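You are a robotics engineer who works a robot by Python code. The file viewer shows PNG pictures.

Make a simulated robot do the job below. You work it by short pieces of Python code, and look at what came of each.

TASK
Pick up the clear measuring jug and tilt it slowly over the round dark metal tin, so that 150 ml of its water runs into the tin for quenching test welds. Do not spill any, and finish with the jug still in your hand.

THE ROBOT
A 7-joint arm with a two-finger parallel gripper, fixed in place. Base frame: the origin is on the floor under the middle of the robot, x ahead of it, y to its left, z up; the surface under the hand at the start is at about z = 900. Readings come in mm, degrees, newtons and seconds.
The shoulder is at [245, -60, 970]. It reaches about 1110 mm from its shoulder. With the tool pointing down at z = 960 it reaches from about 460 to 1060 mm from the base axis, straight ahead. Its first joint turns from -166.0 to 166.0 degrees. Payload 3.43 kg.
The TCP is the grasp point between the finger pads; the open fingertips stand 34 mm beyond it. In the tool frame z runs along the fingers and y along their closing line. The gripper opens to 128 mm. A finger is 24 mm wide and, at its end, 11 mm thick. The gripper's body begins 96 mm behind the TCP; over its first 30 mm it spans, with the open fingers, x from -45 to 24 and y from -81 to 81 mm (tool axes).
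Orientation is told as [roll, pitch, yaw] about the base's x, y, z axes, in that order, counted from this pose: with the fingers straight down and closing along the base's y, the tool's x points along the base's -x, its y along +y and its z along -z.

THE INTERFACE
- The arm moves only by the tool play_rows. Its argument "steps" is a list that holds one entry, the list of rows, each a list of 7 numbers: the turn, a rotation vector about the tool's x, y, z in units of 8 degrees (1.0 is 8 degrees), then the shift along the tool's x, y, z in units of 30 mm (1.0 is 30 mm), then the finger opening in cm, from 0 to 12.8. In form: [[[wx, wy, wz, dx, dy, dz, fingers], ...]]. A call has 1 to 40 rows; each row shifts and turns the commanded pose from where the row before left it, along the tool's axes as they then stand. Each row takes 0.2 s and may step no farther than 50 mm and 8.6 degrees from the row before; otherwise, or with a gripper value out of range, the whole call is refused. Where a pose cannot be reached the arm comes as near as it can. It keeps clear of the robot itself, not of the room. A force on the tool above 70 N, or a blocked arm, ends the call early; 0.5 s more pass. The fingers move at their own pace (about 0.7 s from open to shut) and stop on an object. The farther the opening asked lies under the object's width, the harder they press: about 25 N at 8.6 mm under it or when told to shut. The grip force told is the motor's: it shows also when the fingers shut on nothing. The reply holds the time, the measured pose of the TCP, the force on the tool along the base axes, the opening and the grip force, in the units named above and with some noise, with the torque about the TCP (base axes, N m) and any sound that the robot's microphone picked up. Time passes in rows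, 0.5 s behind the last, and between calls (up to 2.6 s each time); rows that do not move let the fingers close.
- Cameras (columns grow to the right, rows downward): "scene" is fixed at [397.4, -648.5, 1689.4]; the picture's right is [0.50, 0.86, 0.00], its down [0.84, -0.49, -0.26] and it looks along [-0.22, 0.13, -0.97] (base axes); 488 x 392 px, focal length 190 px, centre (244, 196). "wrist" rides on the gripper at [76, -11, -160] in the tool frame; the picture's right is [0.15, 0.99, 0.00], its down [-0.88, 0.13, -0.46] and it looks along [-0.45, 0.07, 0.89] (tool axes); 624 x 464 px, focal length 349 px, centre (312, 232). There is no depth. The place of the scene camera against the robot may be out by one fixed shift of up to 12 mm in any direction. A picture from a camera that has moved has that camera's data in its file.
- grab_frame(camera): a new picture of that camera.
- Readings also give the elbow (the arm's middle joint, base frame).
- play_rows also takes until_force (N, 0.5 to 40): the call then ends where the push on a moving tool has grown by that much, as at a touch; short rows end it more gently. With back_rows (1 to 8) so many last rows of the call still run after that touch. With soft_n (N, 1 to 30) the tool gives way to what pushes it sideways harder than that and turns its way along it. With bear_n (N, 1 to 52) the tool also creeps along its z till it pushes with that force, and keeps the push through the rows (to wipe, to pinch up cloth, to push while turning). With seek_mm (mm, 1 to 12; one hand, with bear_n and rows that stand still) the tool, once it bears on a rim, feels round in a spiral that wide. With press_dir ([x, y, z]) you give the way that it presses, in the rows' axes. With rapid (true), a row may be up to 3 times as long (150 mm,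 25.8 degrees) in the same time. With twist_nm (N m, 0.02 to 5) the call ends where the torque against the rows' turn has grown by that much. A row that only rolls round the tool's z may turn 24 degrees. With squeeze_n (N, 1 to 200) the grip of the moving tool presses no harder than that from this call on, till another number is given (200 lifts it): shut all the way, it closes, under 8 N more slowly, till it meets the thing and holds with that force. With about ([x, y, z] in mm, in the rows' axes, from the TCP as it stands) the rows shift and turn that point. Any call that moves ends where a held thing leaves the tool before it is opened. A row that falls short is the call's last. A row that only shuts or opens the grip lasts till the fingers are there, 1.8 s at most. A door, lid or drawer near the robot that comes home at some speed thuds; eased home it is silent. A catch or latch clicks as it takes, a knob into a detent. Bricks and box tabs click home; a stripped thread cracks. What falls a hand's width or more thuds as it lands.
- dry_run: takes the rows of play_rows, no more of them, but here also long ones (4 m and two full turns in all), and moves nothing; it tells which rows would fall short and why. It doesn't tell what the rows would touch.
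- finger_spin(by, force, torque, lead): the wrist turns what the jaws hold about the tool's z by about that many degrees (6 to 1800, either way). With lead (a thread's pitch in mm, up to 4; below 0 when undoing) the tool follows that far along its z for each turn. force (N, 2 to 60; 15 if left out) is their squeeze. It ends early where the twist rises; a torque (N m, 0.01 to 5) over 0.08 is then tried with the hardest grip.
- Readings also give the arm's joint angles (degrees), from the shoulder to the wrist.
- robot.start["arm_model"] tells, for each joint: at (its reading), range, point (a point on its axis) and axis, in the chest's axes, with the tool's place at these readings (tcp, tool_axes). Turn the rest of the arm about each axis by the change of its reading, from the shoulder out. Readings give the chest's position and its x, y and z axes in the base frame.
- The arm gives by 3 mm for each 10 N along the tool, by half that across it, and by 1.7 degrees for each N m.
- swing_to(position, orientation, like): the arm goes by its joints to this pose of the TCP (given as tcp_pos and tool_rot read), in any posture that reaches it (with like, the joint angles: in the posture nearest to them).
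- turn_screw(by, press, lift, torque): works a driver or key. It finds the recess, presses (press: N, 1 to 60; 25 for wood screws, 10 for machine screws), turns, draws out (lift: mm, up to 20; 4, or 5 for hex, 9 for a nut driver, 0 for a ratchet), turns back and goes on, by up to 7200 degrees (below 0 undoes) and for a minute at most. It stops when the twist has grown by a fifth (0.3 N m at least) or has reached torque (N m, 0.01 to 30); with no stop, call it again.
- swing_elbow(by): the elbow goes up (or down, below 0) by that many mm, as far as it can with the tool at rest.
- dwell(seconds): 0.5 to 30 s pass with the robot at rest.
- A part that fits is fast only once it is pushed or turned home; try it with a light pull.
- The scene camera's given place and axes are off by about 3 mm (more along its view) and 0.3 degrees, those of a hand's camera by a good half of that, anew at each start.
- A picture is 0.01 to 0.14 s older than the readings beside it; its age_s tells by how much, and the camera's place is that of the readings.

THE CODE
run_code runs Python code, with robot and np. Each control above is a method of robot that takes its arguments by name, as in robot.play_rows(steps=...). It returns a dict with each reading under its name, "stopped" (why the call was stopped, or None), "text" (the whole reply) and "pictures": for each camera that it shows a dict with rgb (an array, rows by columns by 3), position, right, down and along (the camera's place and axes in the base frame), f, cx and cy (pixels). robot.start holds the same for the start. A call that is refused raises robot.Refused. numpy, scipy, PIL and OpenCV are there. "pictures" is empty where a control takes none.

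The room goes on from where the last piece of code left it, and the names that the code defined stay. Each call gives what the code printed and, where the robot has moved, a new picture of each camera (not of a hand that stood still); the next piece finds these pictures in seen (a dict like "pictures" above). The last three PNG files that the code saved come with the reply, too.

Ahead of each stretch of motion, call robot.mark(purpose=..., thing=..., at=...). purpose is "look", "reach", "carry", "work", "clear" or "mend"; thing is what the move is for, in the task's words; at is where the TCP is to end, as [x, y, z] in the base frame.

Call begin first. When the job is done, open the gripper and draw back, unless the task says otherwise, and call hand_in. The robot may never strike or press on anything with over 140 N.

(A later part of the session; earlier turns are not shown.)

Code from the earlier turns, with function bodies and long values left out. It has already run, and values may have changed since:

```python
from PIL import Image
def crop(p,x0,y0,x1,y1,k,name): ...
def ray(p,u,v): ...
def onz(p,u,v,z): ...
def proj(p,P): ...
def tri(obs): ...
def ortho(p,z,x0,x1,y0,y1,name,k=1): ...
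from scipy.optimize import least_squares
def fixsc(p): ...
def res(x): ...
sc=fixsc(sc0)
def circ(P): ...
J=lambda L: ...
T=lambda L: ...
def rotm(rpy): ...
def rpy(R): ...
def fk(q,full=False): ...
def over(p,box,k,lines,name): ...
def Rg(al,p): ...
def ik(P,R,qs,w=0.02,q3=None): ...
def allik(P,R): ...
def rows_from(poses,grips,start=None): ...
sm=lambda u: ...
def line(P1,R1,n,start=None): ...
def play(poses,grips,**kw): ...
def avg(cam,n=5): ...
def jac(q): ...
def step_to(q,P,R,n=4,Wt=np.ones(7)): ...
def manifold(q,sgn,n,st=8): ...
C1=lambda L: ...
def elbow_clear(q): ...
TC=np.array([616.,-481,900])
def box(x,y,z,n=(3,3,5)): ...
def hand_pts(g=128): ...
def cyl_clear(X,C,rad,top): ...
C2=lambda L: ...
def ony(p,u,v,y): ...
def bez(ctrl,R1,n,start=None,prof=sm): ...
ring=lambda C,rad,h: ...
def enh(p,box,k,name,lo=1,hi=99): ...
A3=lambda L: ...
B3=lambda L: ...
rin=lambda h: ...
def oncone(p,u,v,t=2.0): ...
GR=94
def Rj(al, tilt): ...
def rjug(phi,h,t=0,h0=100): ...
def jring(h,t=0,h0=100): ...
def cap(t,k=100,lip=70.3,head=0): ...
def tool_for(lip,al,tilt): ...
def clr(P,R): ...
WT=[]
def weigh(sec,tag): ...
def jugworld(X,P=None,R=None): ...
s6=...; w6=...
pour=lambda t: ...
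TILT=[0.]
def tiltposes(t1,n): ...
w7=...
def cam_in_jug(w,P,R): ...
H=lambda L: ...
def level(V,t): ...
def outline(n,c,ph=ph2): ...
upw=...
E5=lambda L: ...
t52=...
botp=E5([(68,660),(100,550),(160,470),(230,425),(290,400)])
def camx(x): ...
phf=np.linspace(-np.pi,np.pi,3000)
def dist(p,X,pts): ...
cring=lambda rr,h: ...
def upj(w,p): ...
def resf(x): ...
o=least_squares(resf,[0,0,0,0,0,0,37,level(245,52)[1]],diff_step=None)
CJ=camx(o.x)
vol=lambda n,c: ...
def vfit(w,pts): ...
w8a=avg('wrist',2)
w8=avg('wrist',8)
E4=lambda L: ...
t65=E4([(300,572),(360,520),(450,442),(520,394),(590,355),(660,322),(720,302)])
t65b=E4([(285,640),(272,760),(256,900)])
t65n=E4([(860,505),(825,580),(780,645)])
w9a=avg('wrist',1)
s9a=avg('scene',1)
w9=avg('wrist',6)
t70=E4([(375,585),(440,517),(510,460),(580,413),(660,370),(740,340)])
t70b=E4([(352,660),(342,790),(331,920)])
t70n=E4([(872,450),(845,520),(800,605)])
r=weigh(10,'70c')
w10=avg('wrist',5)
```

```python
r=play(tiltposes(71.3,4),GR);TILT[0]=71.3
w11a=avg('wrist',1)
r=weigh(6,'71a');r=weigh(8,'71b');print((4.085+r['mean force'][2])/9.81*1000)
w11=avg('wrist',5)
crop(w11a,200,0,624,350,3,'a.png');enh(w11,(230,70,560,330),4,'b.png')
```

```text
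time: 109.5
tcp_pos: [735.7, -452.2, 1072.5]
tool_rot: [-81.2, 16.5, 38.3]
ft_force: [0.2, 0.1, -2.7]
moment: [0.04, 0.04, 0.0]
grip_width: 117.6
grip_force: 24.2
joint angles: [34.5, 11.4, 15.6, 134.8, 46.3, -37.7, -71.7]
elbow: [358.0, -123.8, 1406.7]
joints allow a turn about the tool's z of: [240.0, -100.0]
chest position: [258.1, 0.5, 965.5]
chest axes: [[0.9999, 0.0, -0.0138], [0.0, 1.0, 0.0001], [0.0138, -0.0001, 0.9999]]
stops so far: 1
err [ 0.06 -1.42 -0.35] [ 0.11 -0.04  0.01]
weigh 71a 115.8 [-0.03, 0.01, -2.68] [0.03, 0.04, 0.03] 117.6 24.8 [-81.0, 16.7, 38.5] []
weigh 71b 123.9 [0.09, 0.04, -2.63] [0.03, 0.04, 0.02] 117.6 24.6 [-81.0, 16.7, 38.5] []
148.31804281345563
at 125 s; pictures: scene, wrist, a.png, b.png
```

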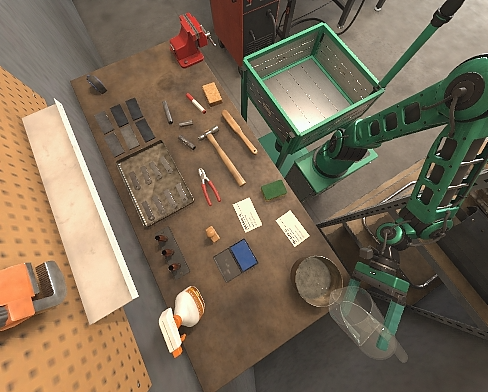

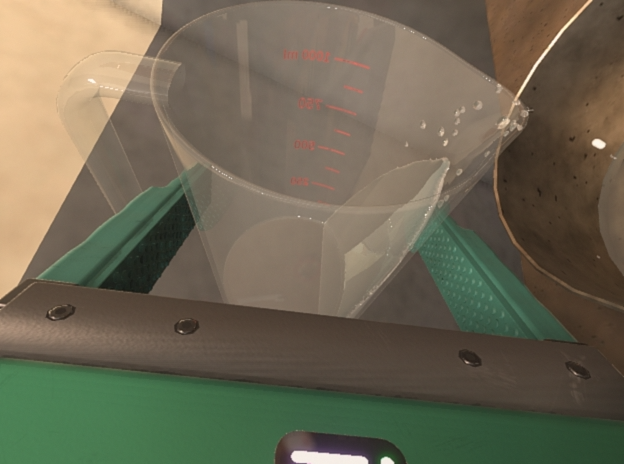

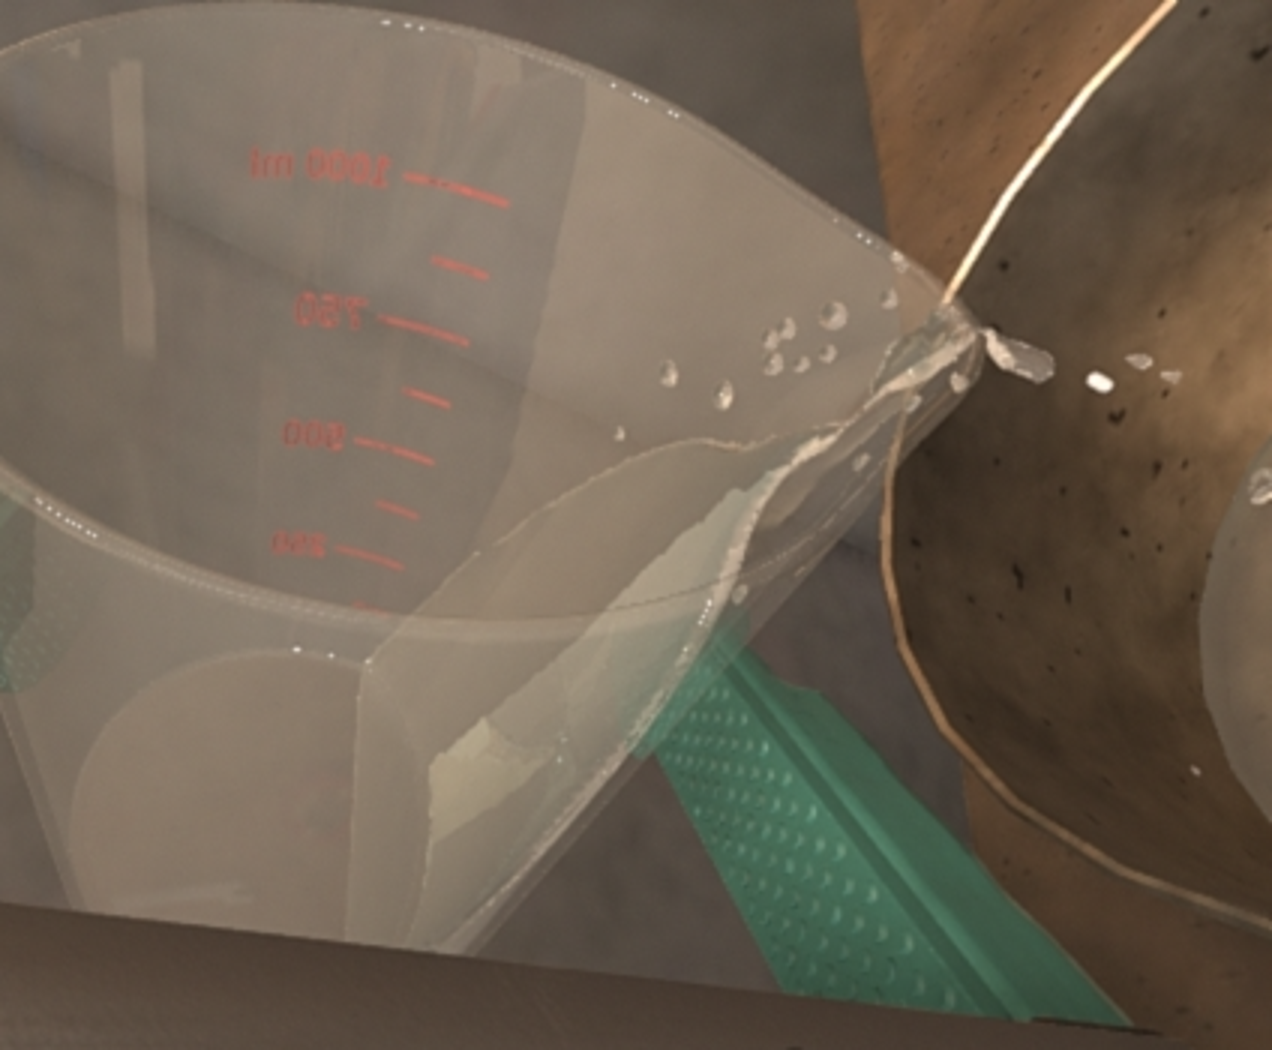

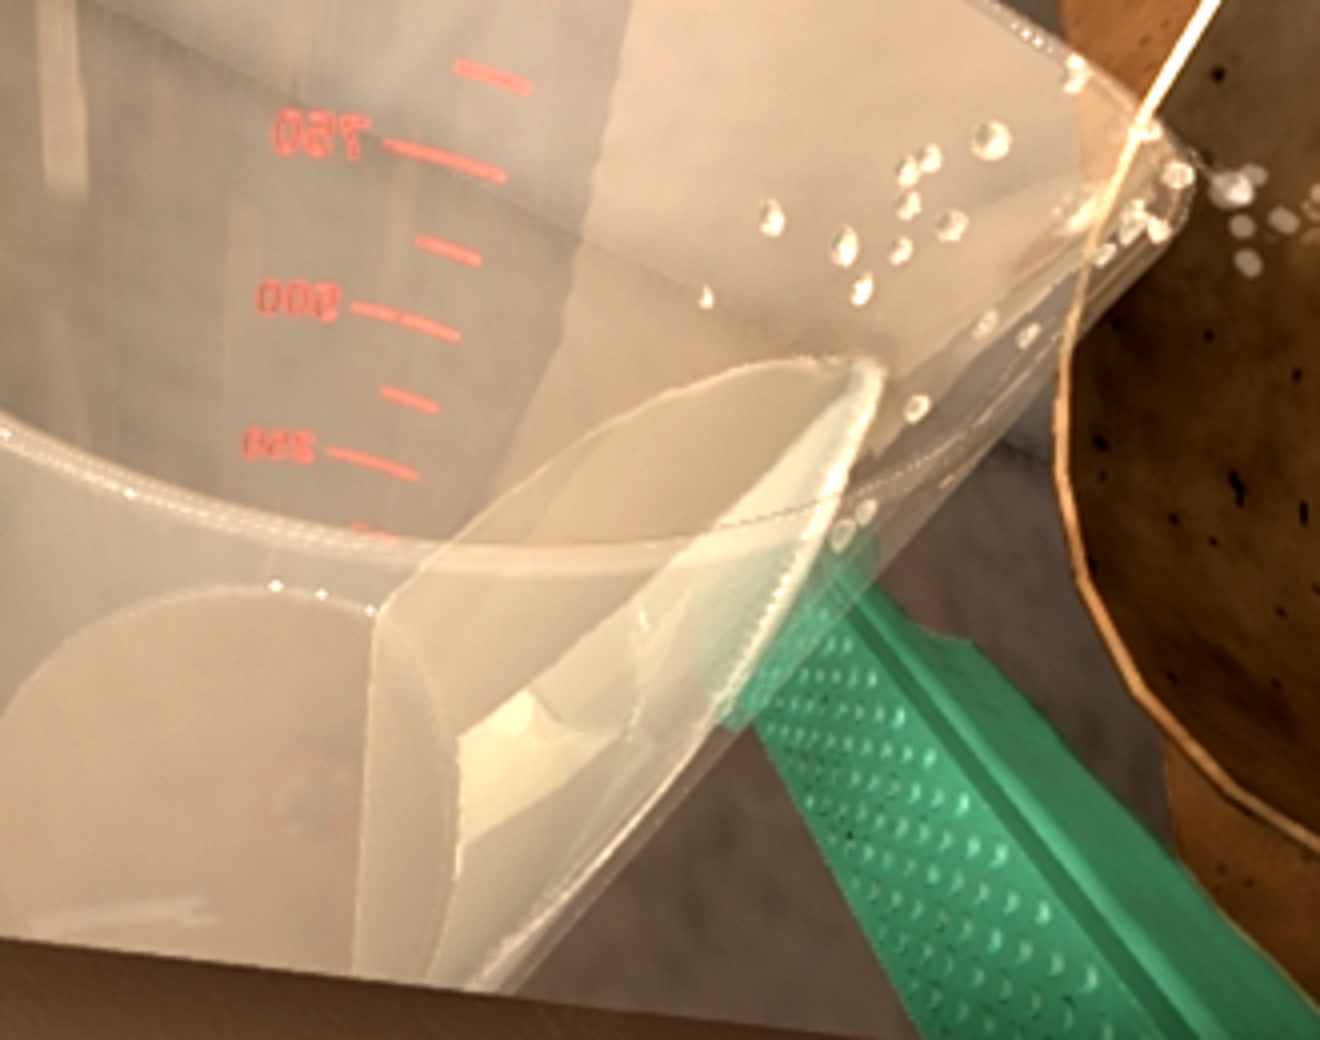

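```python
t71=E4([(390,595),(460,528),(520,477),(590,430),(670,393),(750,365)]);t71b=E4([(371,680),(363,800),(355,930)]);t71n=E4([(857,450),(832,520),(795,600)])
print(vfit(w11,t71),vfit(w11,t71b),vfit(w11,t71n))
r=weigh(10,'71c');print((4.085+r['mean force'][2])/9.81*1000)
w12=avg('wrist',5)
enh(w12,(490,110,624,340),5,'a.png');enh(w7,(490,130,624,360),5,'b.png')
```

```text
(np.float64(70.98), np.float64(85.902), np.float64(3.2)) (np.float64(70.98), np.float64(94.342), np.float64(0.2)) (np.float64(70.98), np.float64(84.956), np.float64(0.6))
weigh 71c 137.4 [0.01, 0.02, -2.55] [-0.01, 0.05, -0.01] 117.6 24.1 [-81.0, 16.7, 38.5] []
156.4729867482161
at 137 s; pictures: scene, wrist, a.png, b.png
```

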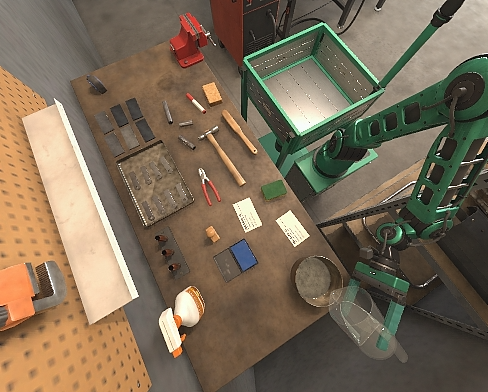

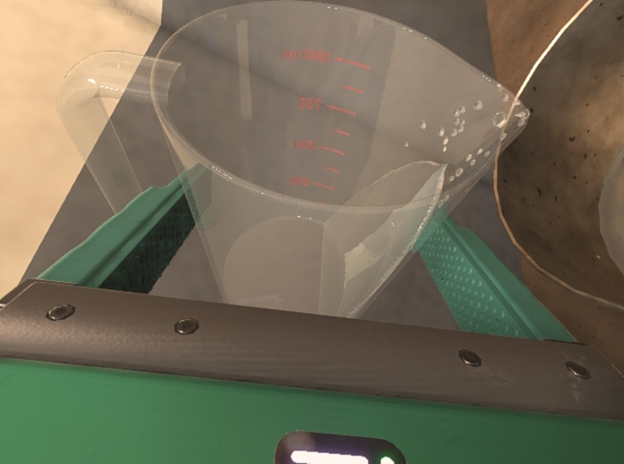

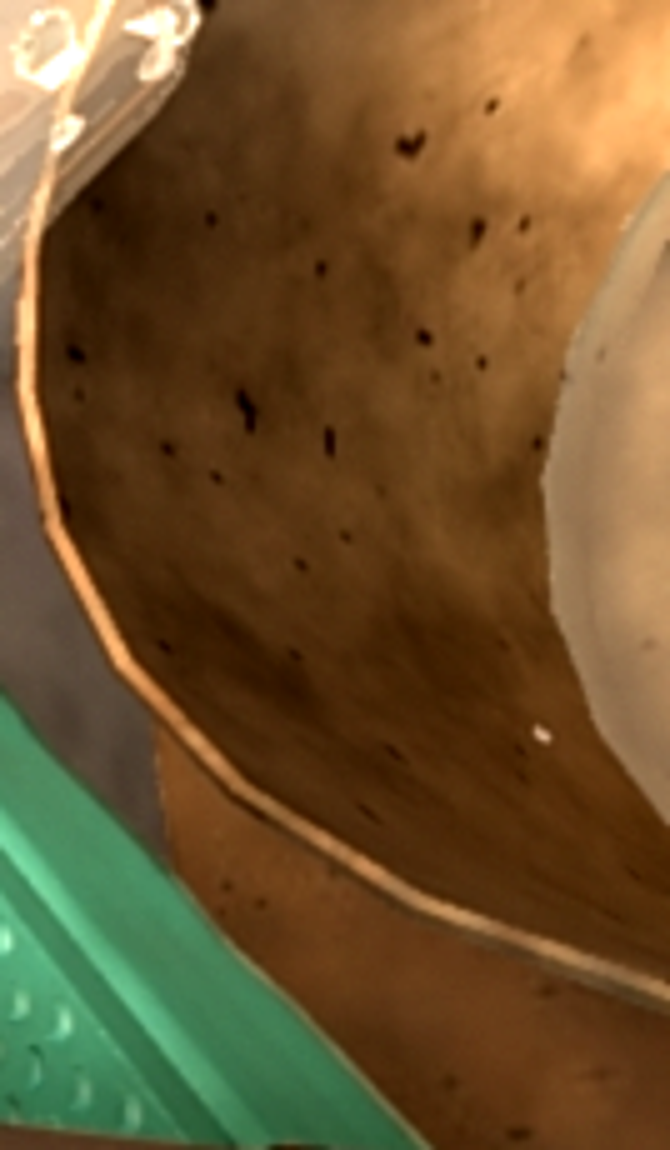

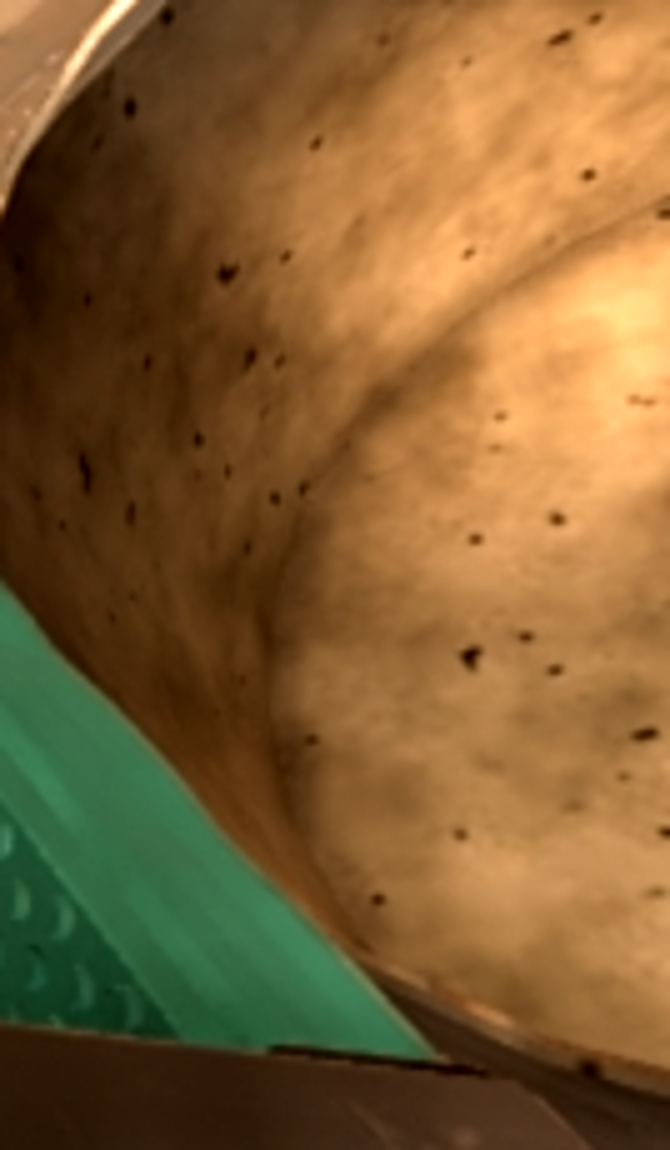

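```python
robot.mark(purpose='work',thing='clear measuring jug',at=[float(x) for x in pour(0)[0]])
r=play(tiltposes(0,32),GR);TILT[0]=0
r=weigh(8,'end');print((4.085+r['mean force'][2])/9.81*1000)
w13=avg('wrist',6);s13=avg('scene',6)
crop(s13,200,220,440,392,5,'a.png');enh(w13,(200,170,400,330),6,'b.png')
df=np.abs(s13['rgb'].astype(float)*sc['rgb'][100:300,100:230].mean()/s13['rgb'][100:300,100:230].mean()-sc['rgb']).mean(2)
Image.fromarray(np.clip(df*6,0,255).astype(np.uint8)).resize((1220,980)).save('c.png')
```

```text
time: 144.1
tcp_pos: [728.7, -451.9, 1089.2]
tool_rot: [0.0, 63.0, 99.8]
ft_force: [0.6, -0.2, -2.1]
moment: [0.02, 0.0, 0.01]
grip_width: 117.5
grip_force: 24.0
joint angles: [27.1, 13.3, 17.1, 114.8, 60.3, 6.9, -145.4]
elbow: [379.4, -114.2, 1405.4]
joints allow a turn about the tool's z of: [320.0, -20.0]
chest position: [258.2, 0.5, 965.5]
chest axes: [[0.9999, 0.0, -0.0139], [0.0, 1.0, 0.0001], [0.0139, -0.0001, 0.9999]]
stops so far: 1
err [ 1.2   0.32 -1.34] [ 0.   0.  -0.2]
weigh end 152.1 [-0.03, 0.06, -2.51] [0.05, 0.05, 0.02] 117.5 24.5 [-0.1, 63.0, 99.8] []
160.55045871559633
at 152 s; pictures: scene, wrist, a.png, b.png, c.png
```

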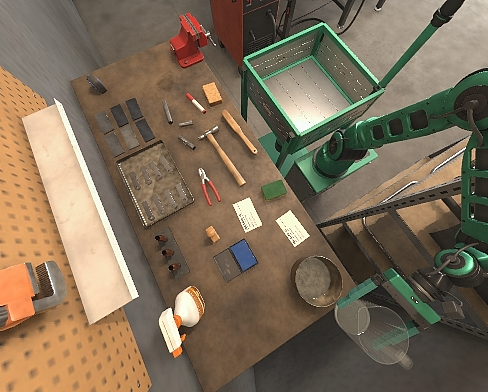

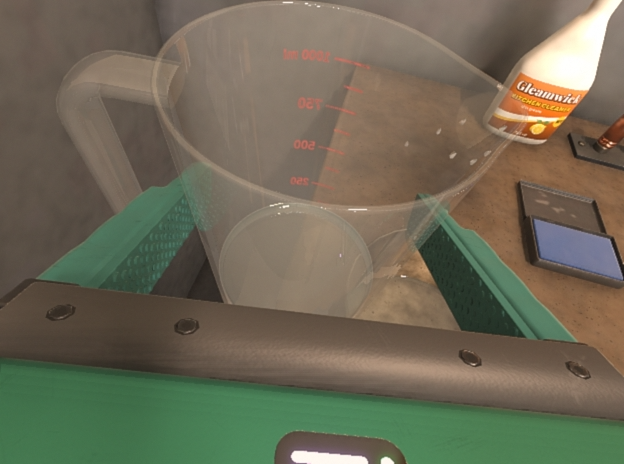

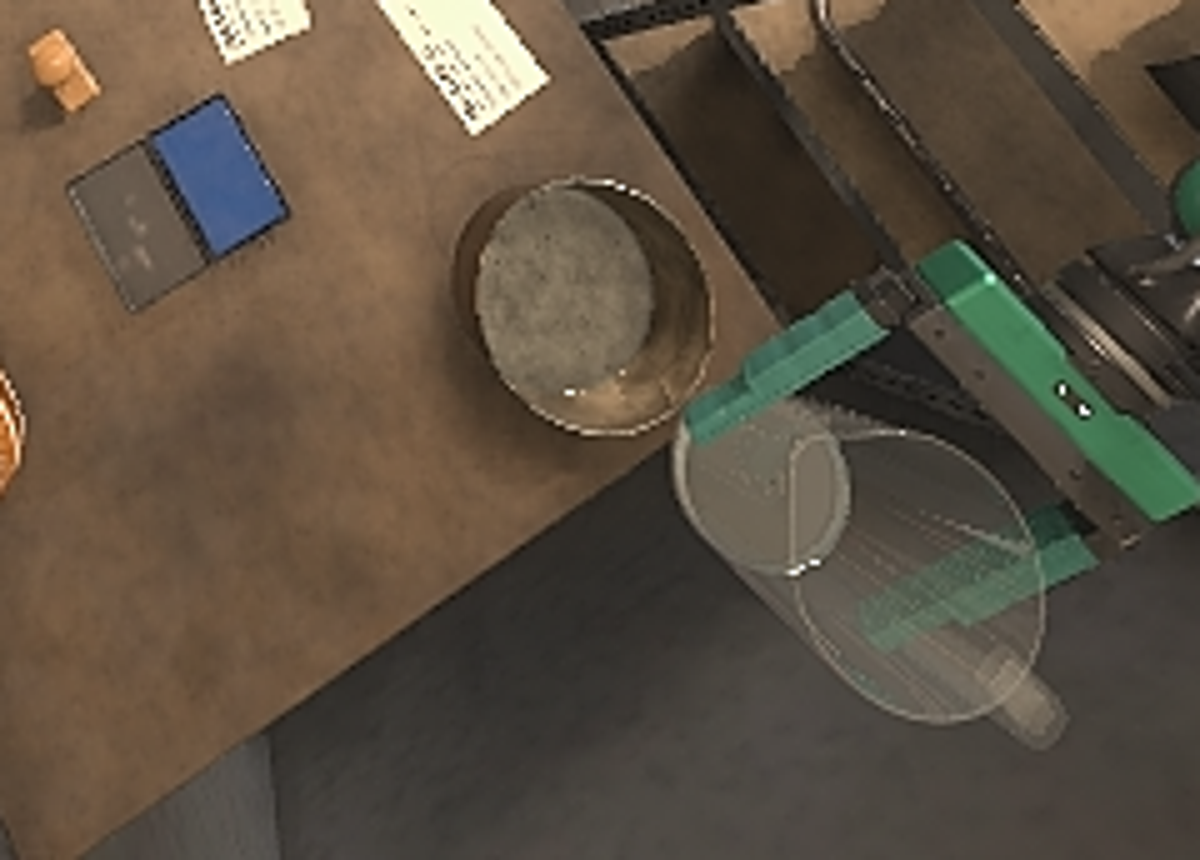

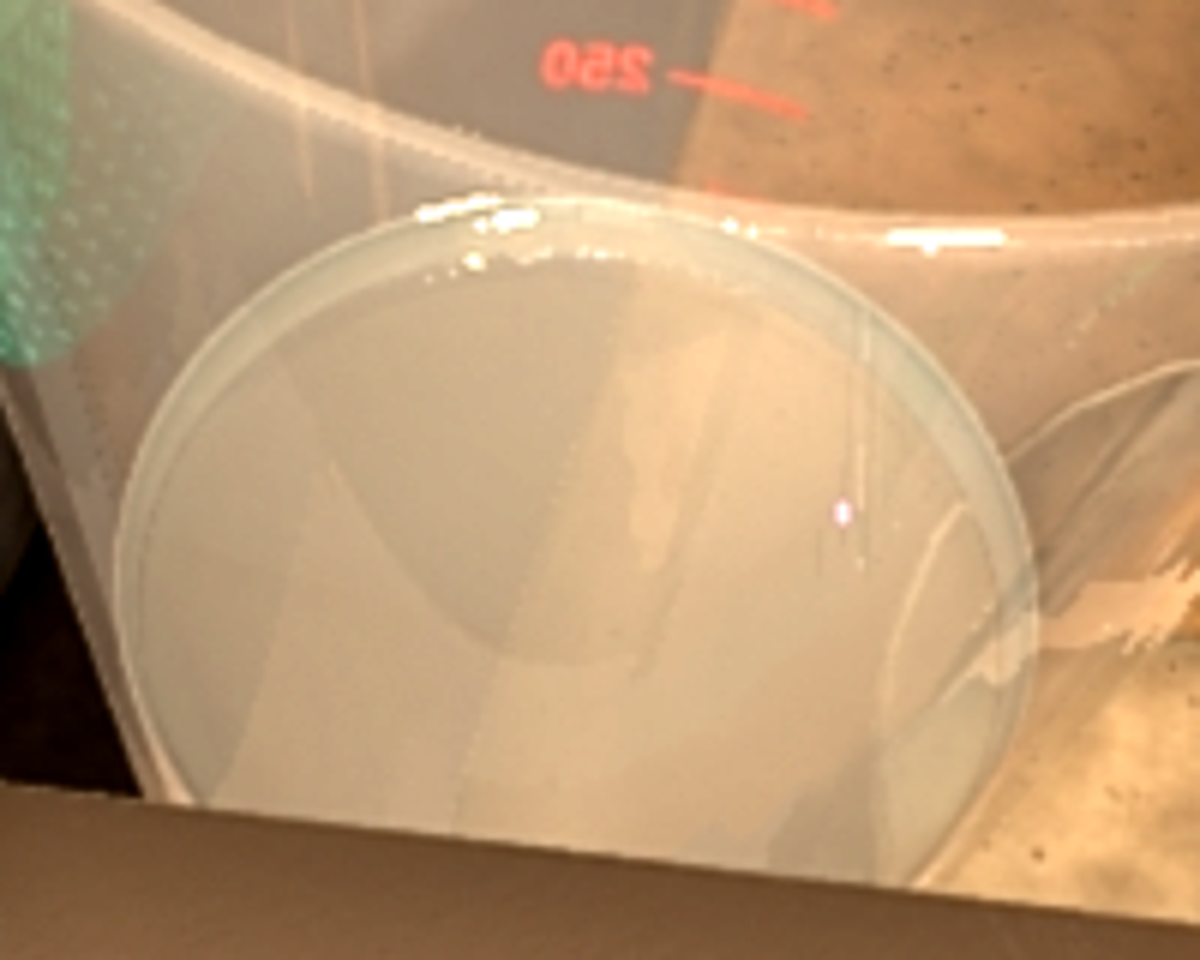

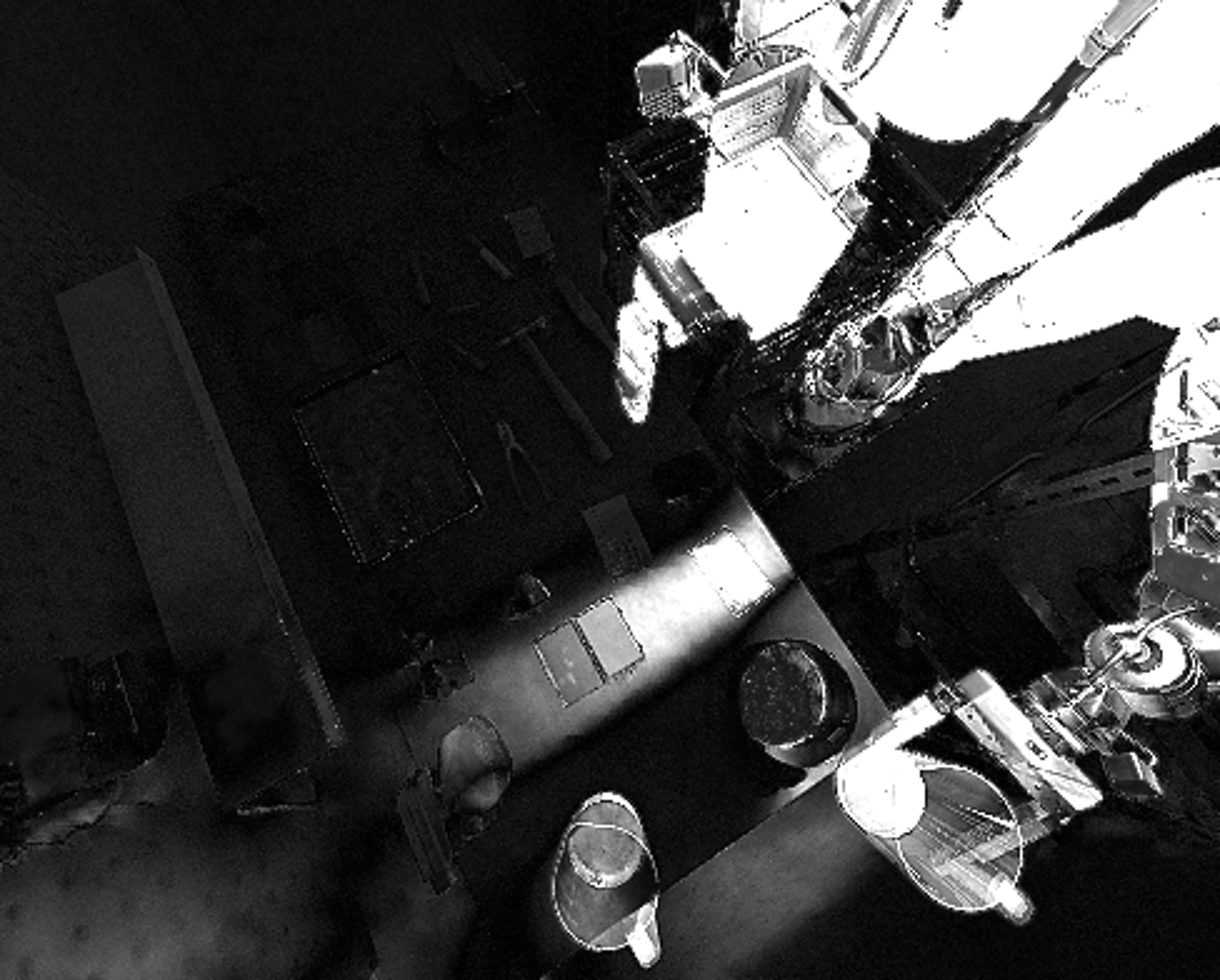

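```python
endw=np.array([(200+a/6,170+b/6) for a,b in[(117,590),(135,470),(185,372),(270,283),(370,230),(600,200),(800,258),(900,330),(990,445),(1030,550),(1037,650),(1005,770),(915,880),(185,795),(135,700)]])
n=upj(w13,CJ);f=least_squares(lambda c:dist(CJ,outline(n,c[0],phf),endw),[17]);print(f.x,np.abs(f.fun).max(),vol(n,f.x[0]),'poured',vol(upj(w6,CJ),o.x[6])-vol(n,f.x[0]))
```

```text
[20.] 1.2679076303517063 115.186 poured 139.334
at 152 s; pictures: none, as the robot has not moved
```

```python
r=weigh(20,'end2')
for w in WT:print(w)
# free circle fits of the two upright waterlines: the height at which each is centred on the jug's axis and has the wall's radius
for nm,pts,hs in(('before',upw,(34,36,38,40)),('after',endw,(15,17,19,21))):
    for h in hs:print(nm,h,circ([onz(CJ,*q,h) for q in pts]),round(rin(h),1))
for h in(2,4,6):print('bot',h,[round(np.hypot(*onz(CJ,*q,h)[:2]),1) for q in np.r_[botp,E4([(275,585),(321,593),(371,609)])]])
for V,q in zip((125,250,375,500,625,750,875),E4([(376,531),(373,460),(410,400),(406,320),(449,250),(446,159),(494,77)])):
    hs=np.arange(0,140,.1);print(V,hs[np.argmax([np.hypot(*onz(CJ,*q,h)[:2])<rin(h)+2 for h in hs])].round(1),end='; ')
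# tin
Ta=lambda L:[(490+a/5,110+b/5) for a,b in L];Tb=lambda L:[(490+a/5,130+b/5) for a,b in L]
print()
for a,b in zip(Ta([(410,146),(478,229),(524,223),(424,337),(482,363),(537,443),(321,268),(247,409),(330,441)]),Tb([(228,273),(250,357),(280,360),(198,439),(227,471),(274,498),(148,362),(85,470),(131,513)])):
    X,e=tri([(w12,*a),(w7,*b)]);print(X.round(1),round(np.hypot(*(X-TC)[:2]),1),e)
crop(s6,325,290,395,350,14,'a.png');crop(s13,325,290,395,350,14,'b.png')
im=Image.new('RGB',(4*330,1100))
for i,w in enumerate((w8a,w8,w10,w12)):
    enh(w,(569,135,624,318),6,'t.tmp.png');im.paste(Image.open('t.tmp.png'),(330*i,0))
import os;os.remove('t.tmp.png');im.save('c.png')
```

```text
weigh end2 172.1 [-0.02, 0.03, -2.61] [0.03, 0.01, 0.03] 117.5 24.4 [-0.1, 63.0, 99.8] []
('lifted', 38.0, 8, 0.03, 0.05, -4.09)
('52', 61.3, 10, -0.07, -0.08, -4.08)
('65a', 70.7, 3, 0.07, 0.07, -3.66)
('65b', 78.8, 8, -0.01, 0.04, -3.51)
('70a', 86.4, 4, 0.07, -0.05, -3.04)
('70b', 94.6, 8, 0.0, 0.11, -2.79)
('70c', 108.6, 10, -0.01, -0.02, -2.72)
('71a', 115.8, 6, -0.03, 0.01, -2.68)
('71b', 123.9, 8, 0.09, 0.04, -2.63)
('71c', 137.4, 10, 0.01, 0.02, -2.55)
('end', 152.1, 8, -0.03, 0.06, -2.51)
('end2', 172.1, 20, -0.02, 0.03, -2.61)
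before 34 (array([ 0.1,  2.4, 51.4]), np.float64(1.2)) 49.6
before 36 (array([ 0. ,  1.1, 50.8]), np.float64(1.1)) 49.7
before 38 (array([-0.1, -0.3, 50.3]), np.float64(1.1)) 49.9
before 40 (array([-0.2, -1.6, 49.7]), np.float64(1.1)) 50.0
after 15 (array([ 0.1,  2.5, 50. ]), np.float64(0.4)) 48.1
after 17 (array([ 0.1,  1.3, 49.5]), np.float64(0.4)) 48.3
after 19 (array([-0. ,  0.1, 49. ]), np.float64(0.4)) 48.4
after 21 (array([-0.1, -1.1, 48.5]), np.float64(0.3)) 48.6
bot 2 [np.float64(48.0), np.float64(48.8), np.float64(49.7), np.float64(49.5), np.float64(49.7), np.float64(50.4), np.float64(50.4), np.float64(50.4)]
bot 4 [np.float64(47.7), np.float64(48.1), np.float64(48.7), np.float64(48.3), np.float64(48.3), np.float64(48.9), np.float64(48.8), np.float64(48.8)]
bot 6 [np.float64(47.5), np.float64(47.5), np.float64(47.7), np.float64(47.0), np.float64(46.9), np.float64(47.3), np.float64(47.2), np.float64(47.3)]
125 23.3; 250 39.1; 375 53.8; 500 68.5; 625 82.5; 750 96.2; 875 109.4; 
[ 673.1 -521.8  949.2] 70.2 [array([-0. , -0.1]), array([-0. ,  0.1])]
[ 675.4 -518.4  934.5] 70.2 [array([-0.,  0.]), array([-0., -0.])]
[ 673.1 -520.3  929.3] 69.4 [array([-0., -0.]), array([-0., -0.])]
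[ 682.  -505.9  937.1] 70.5 [array([-0.,  0.]), array([-0., -0.])]
[ 681.6 -506.3  927.2] 70.3 [array([0. , 0.1]), array([-0., -0.])]
[ 675.  -491.9  935.6] 60.0 [array([-2. , -5.6]), array([0.6, 5. ])]
[ 682.  -507.9  954.3] 71.3 [array([-0.,  0.]), array([-0., -0.])]
[ 688.1 -489.   962. ] 72.6 [array([-0. , -0.1]), array([-0. ,  0.1])]
[ 687.2 -489.2  949.9] 71.6 [array([-0.,  0.]), array([-0., -0.])]
at 172 s; pictures: scene, wrist, a.png, b.png, c.png
```

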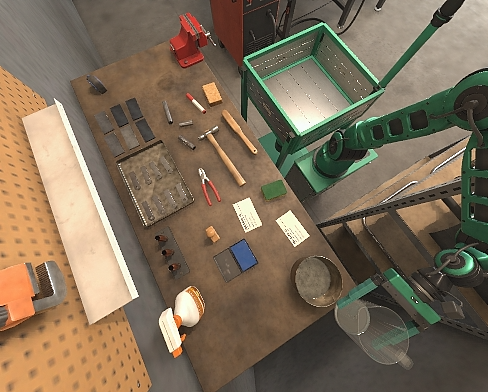

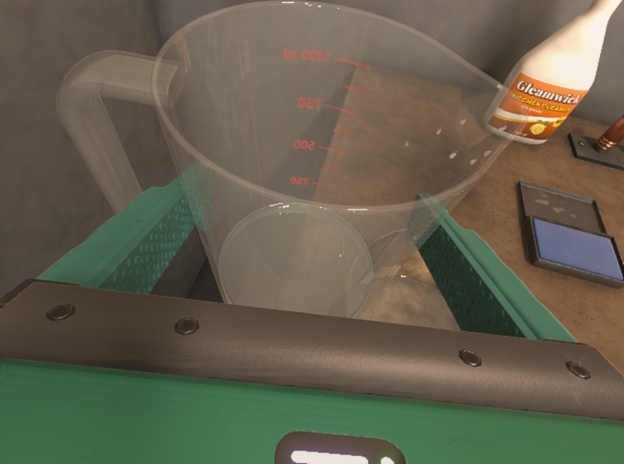

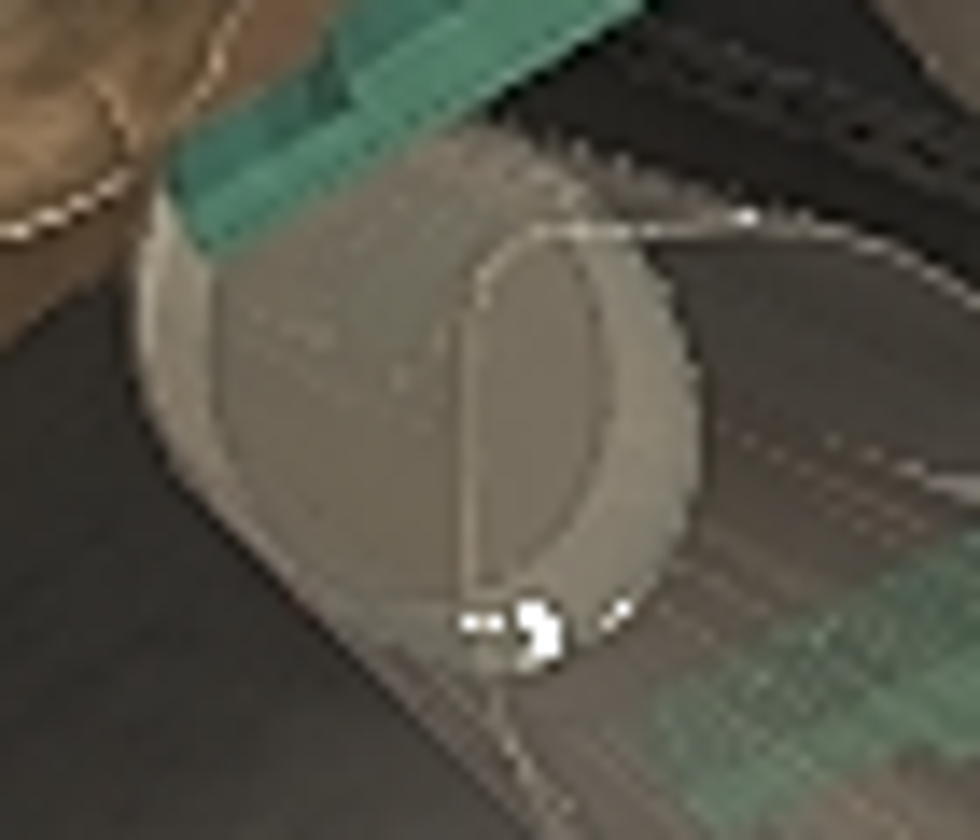

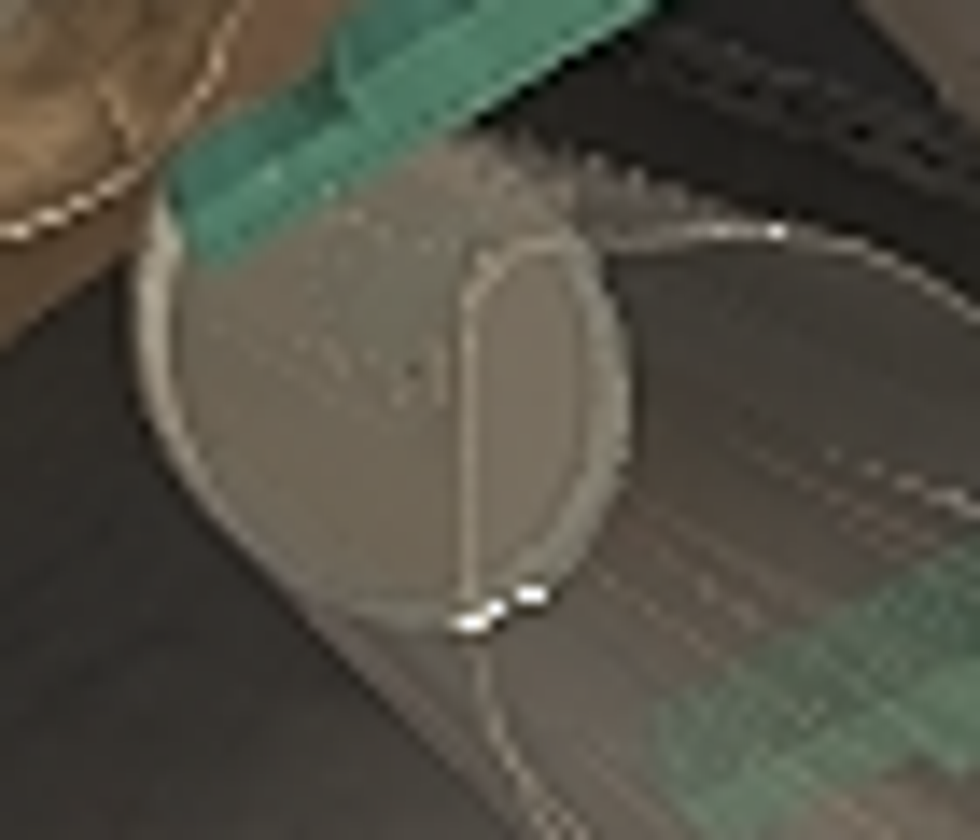

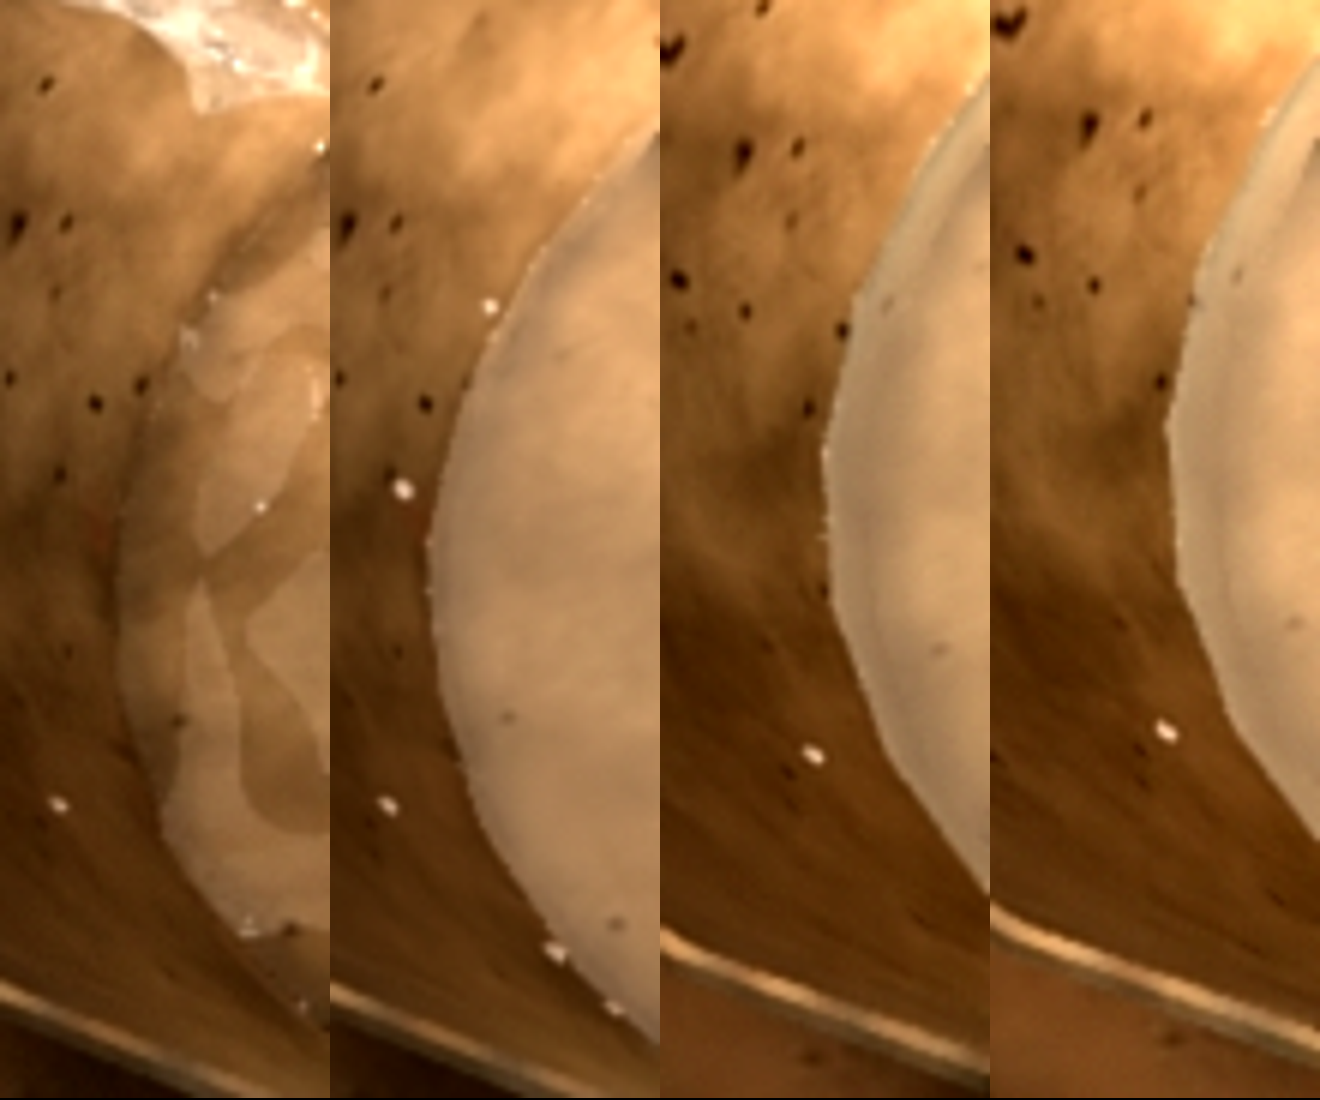

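Request:
hand_in()

```text
Handed in.
```

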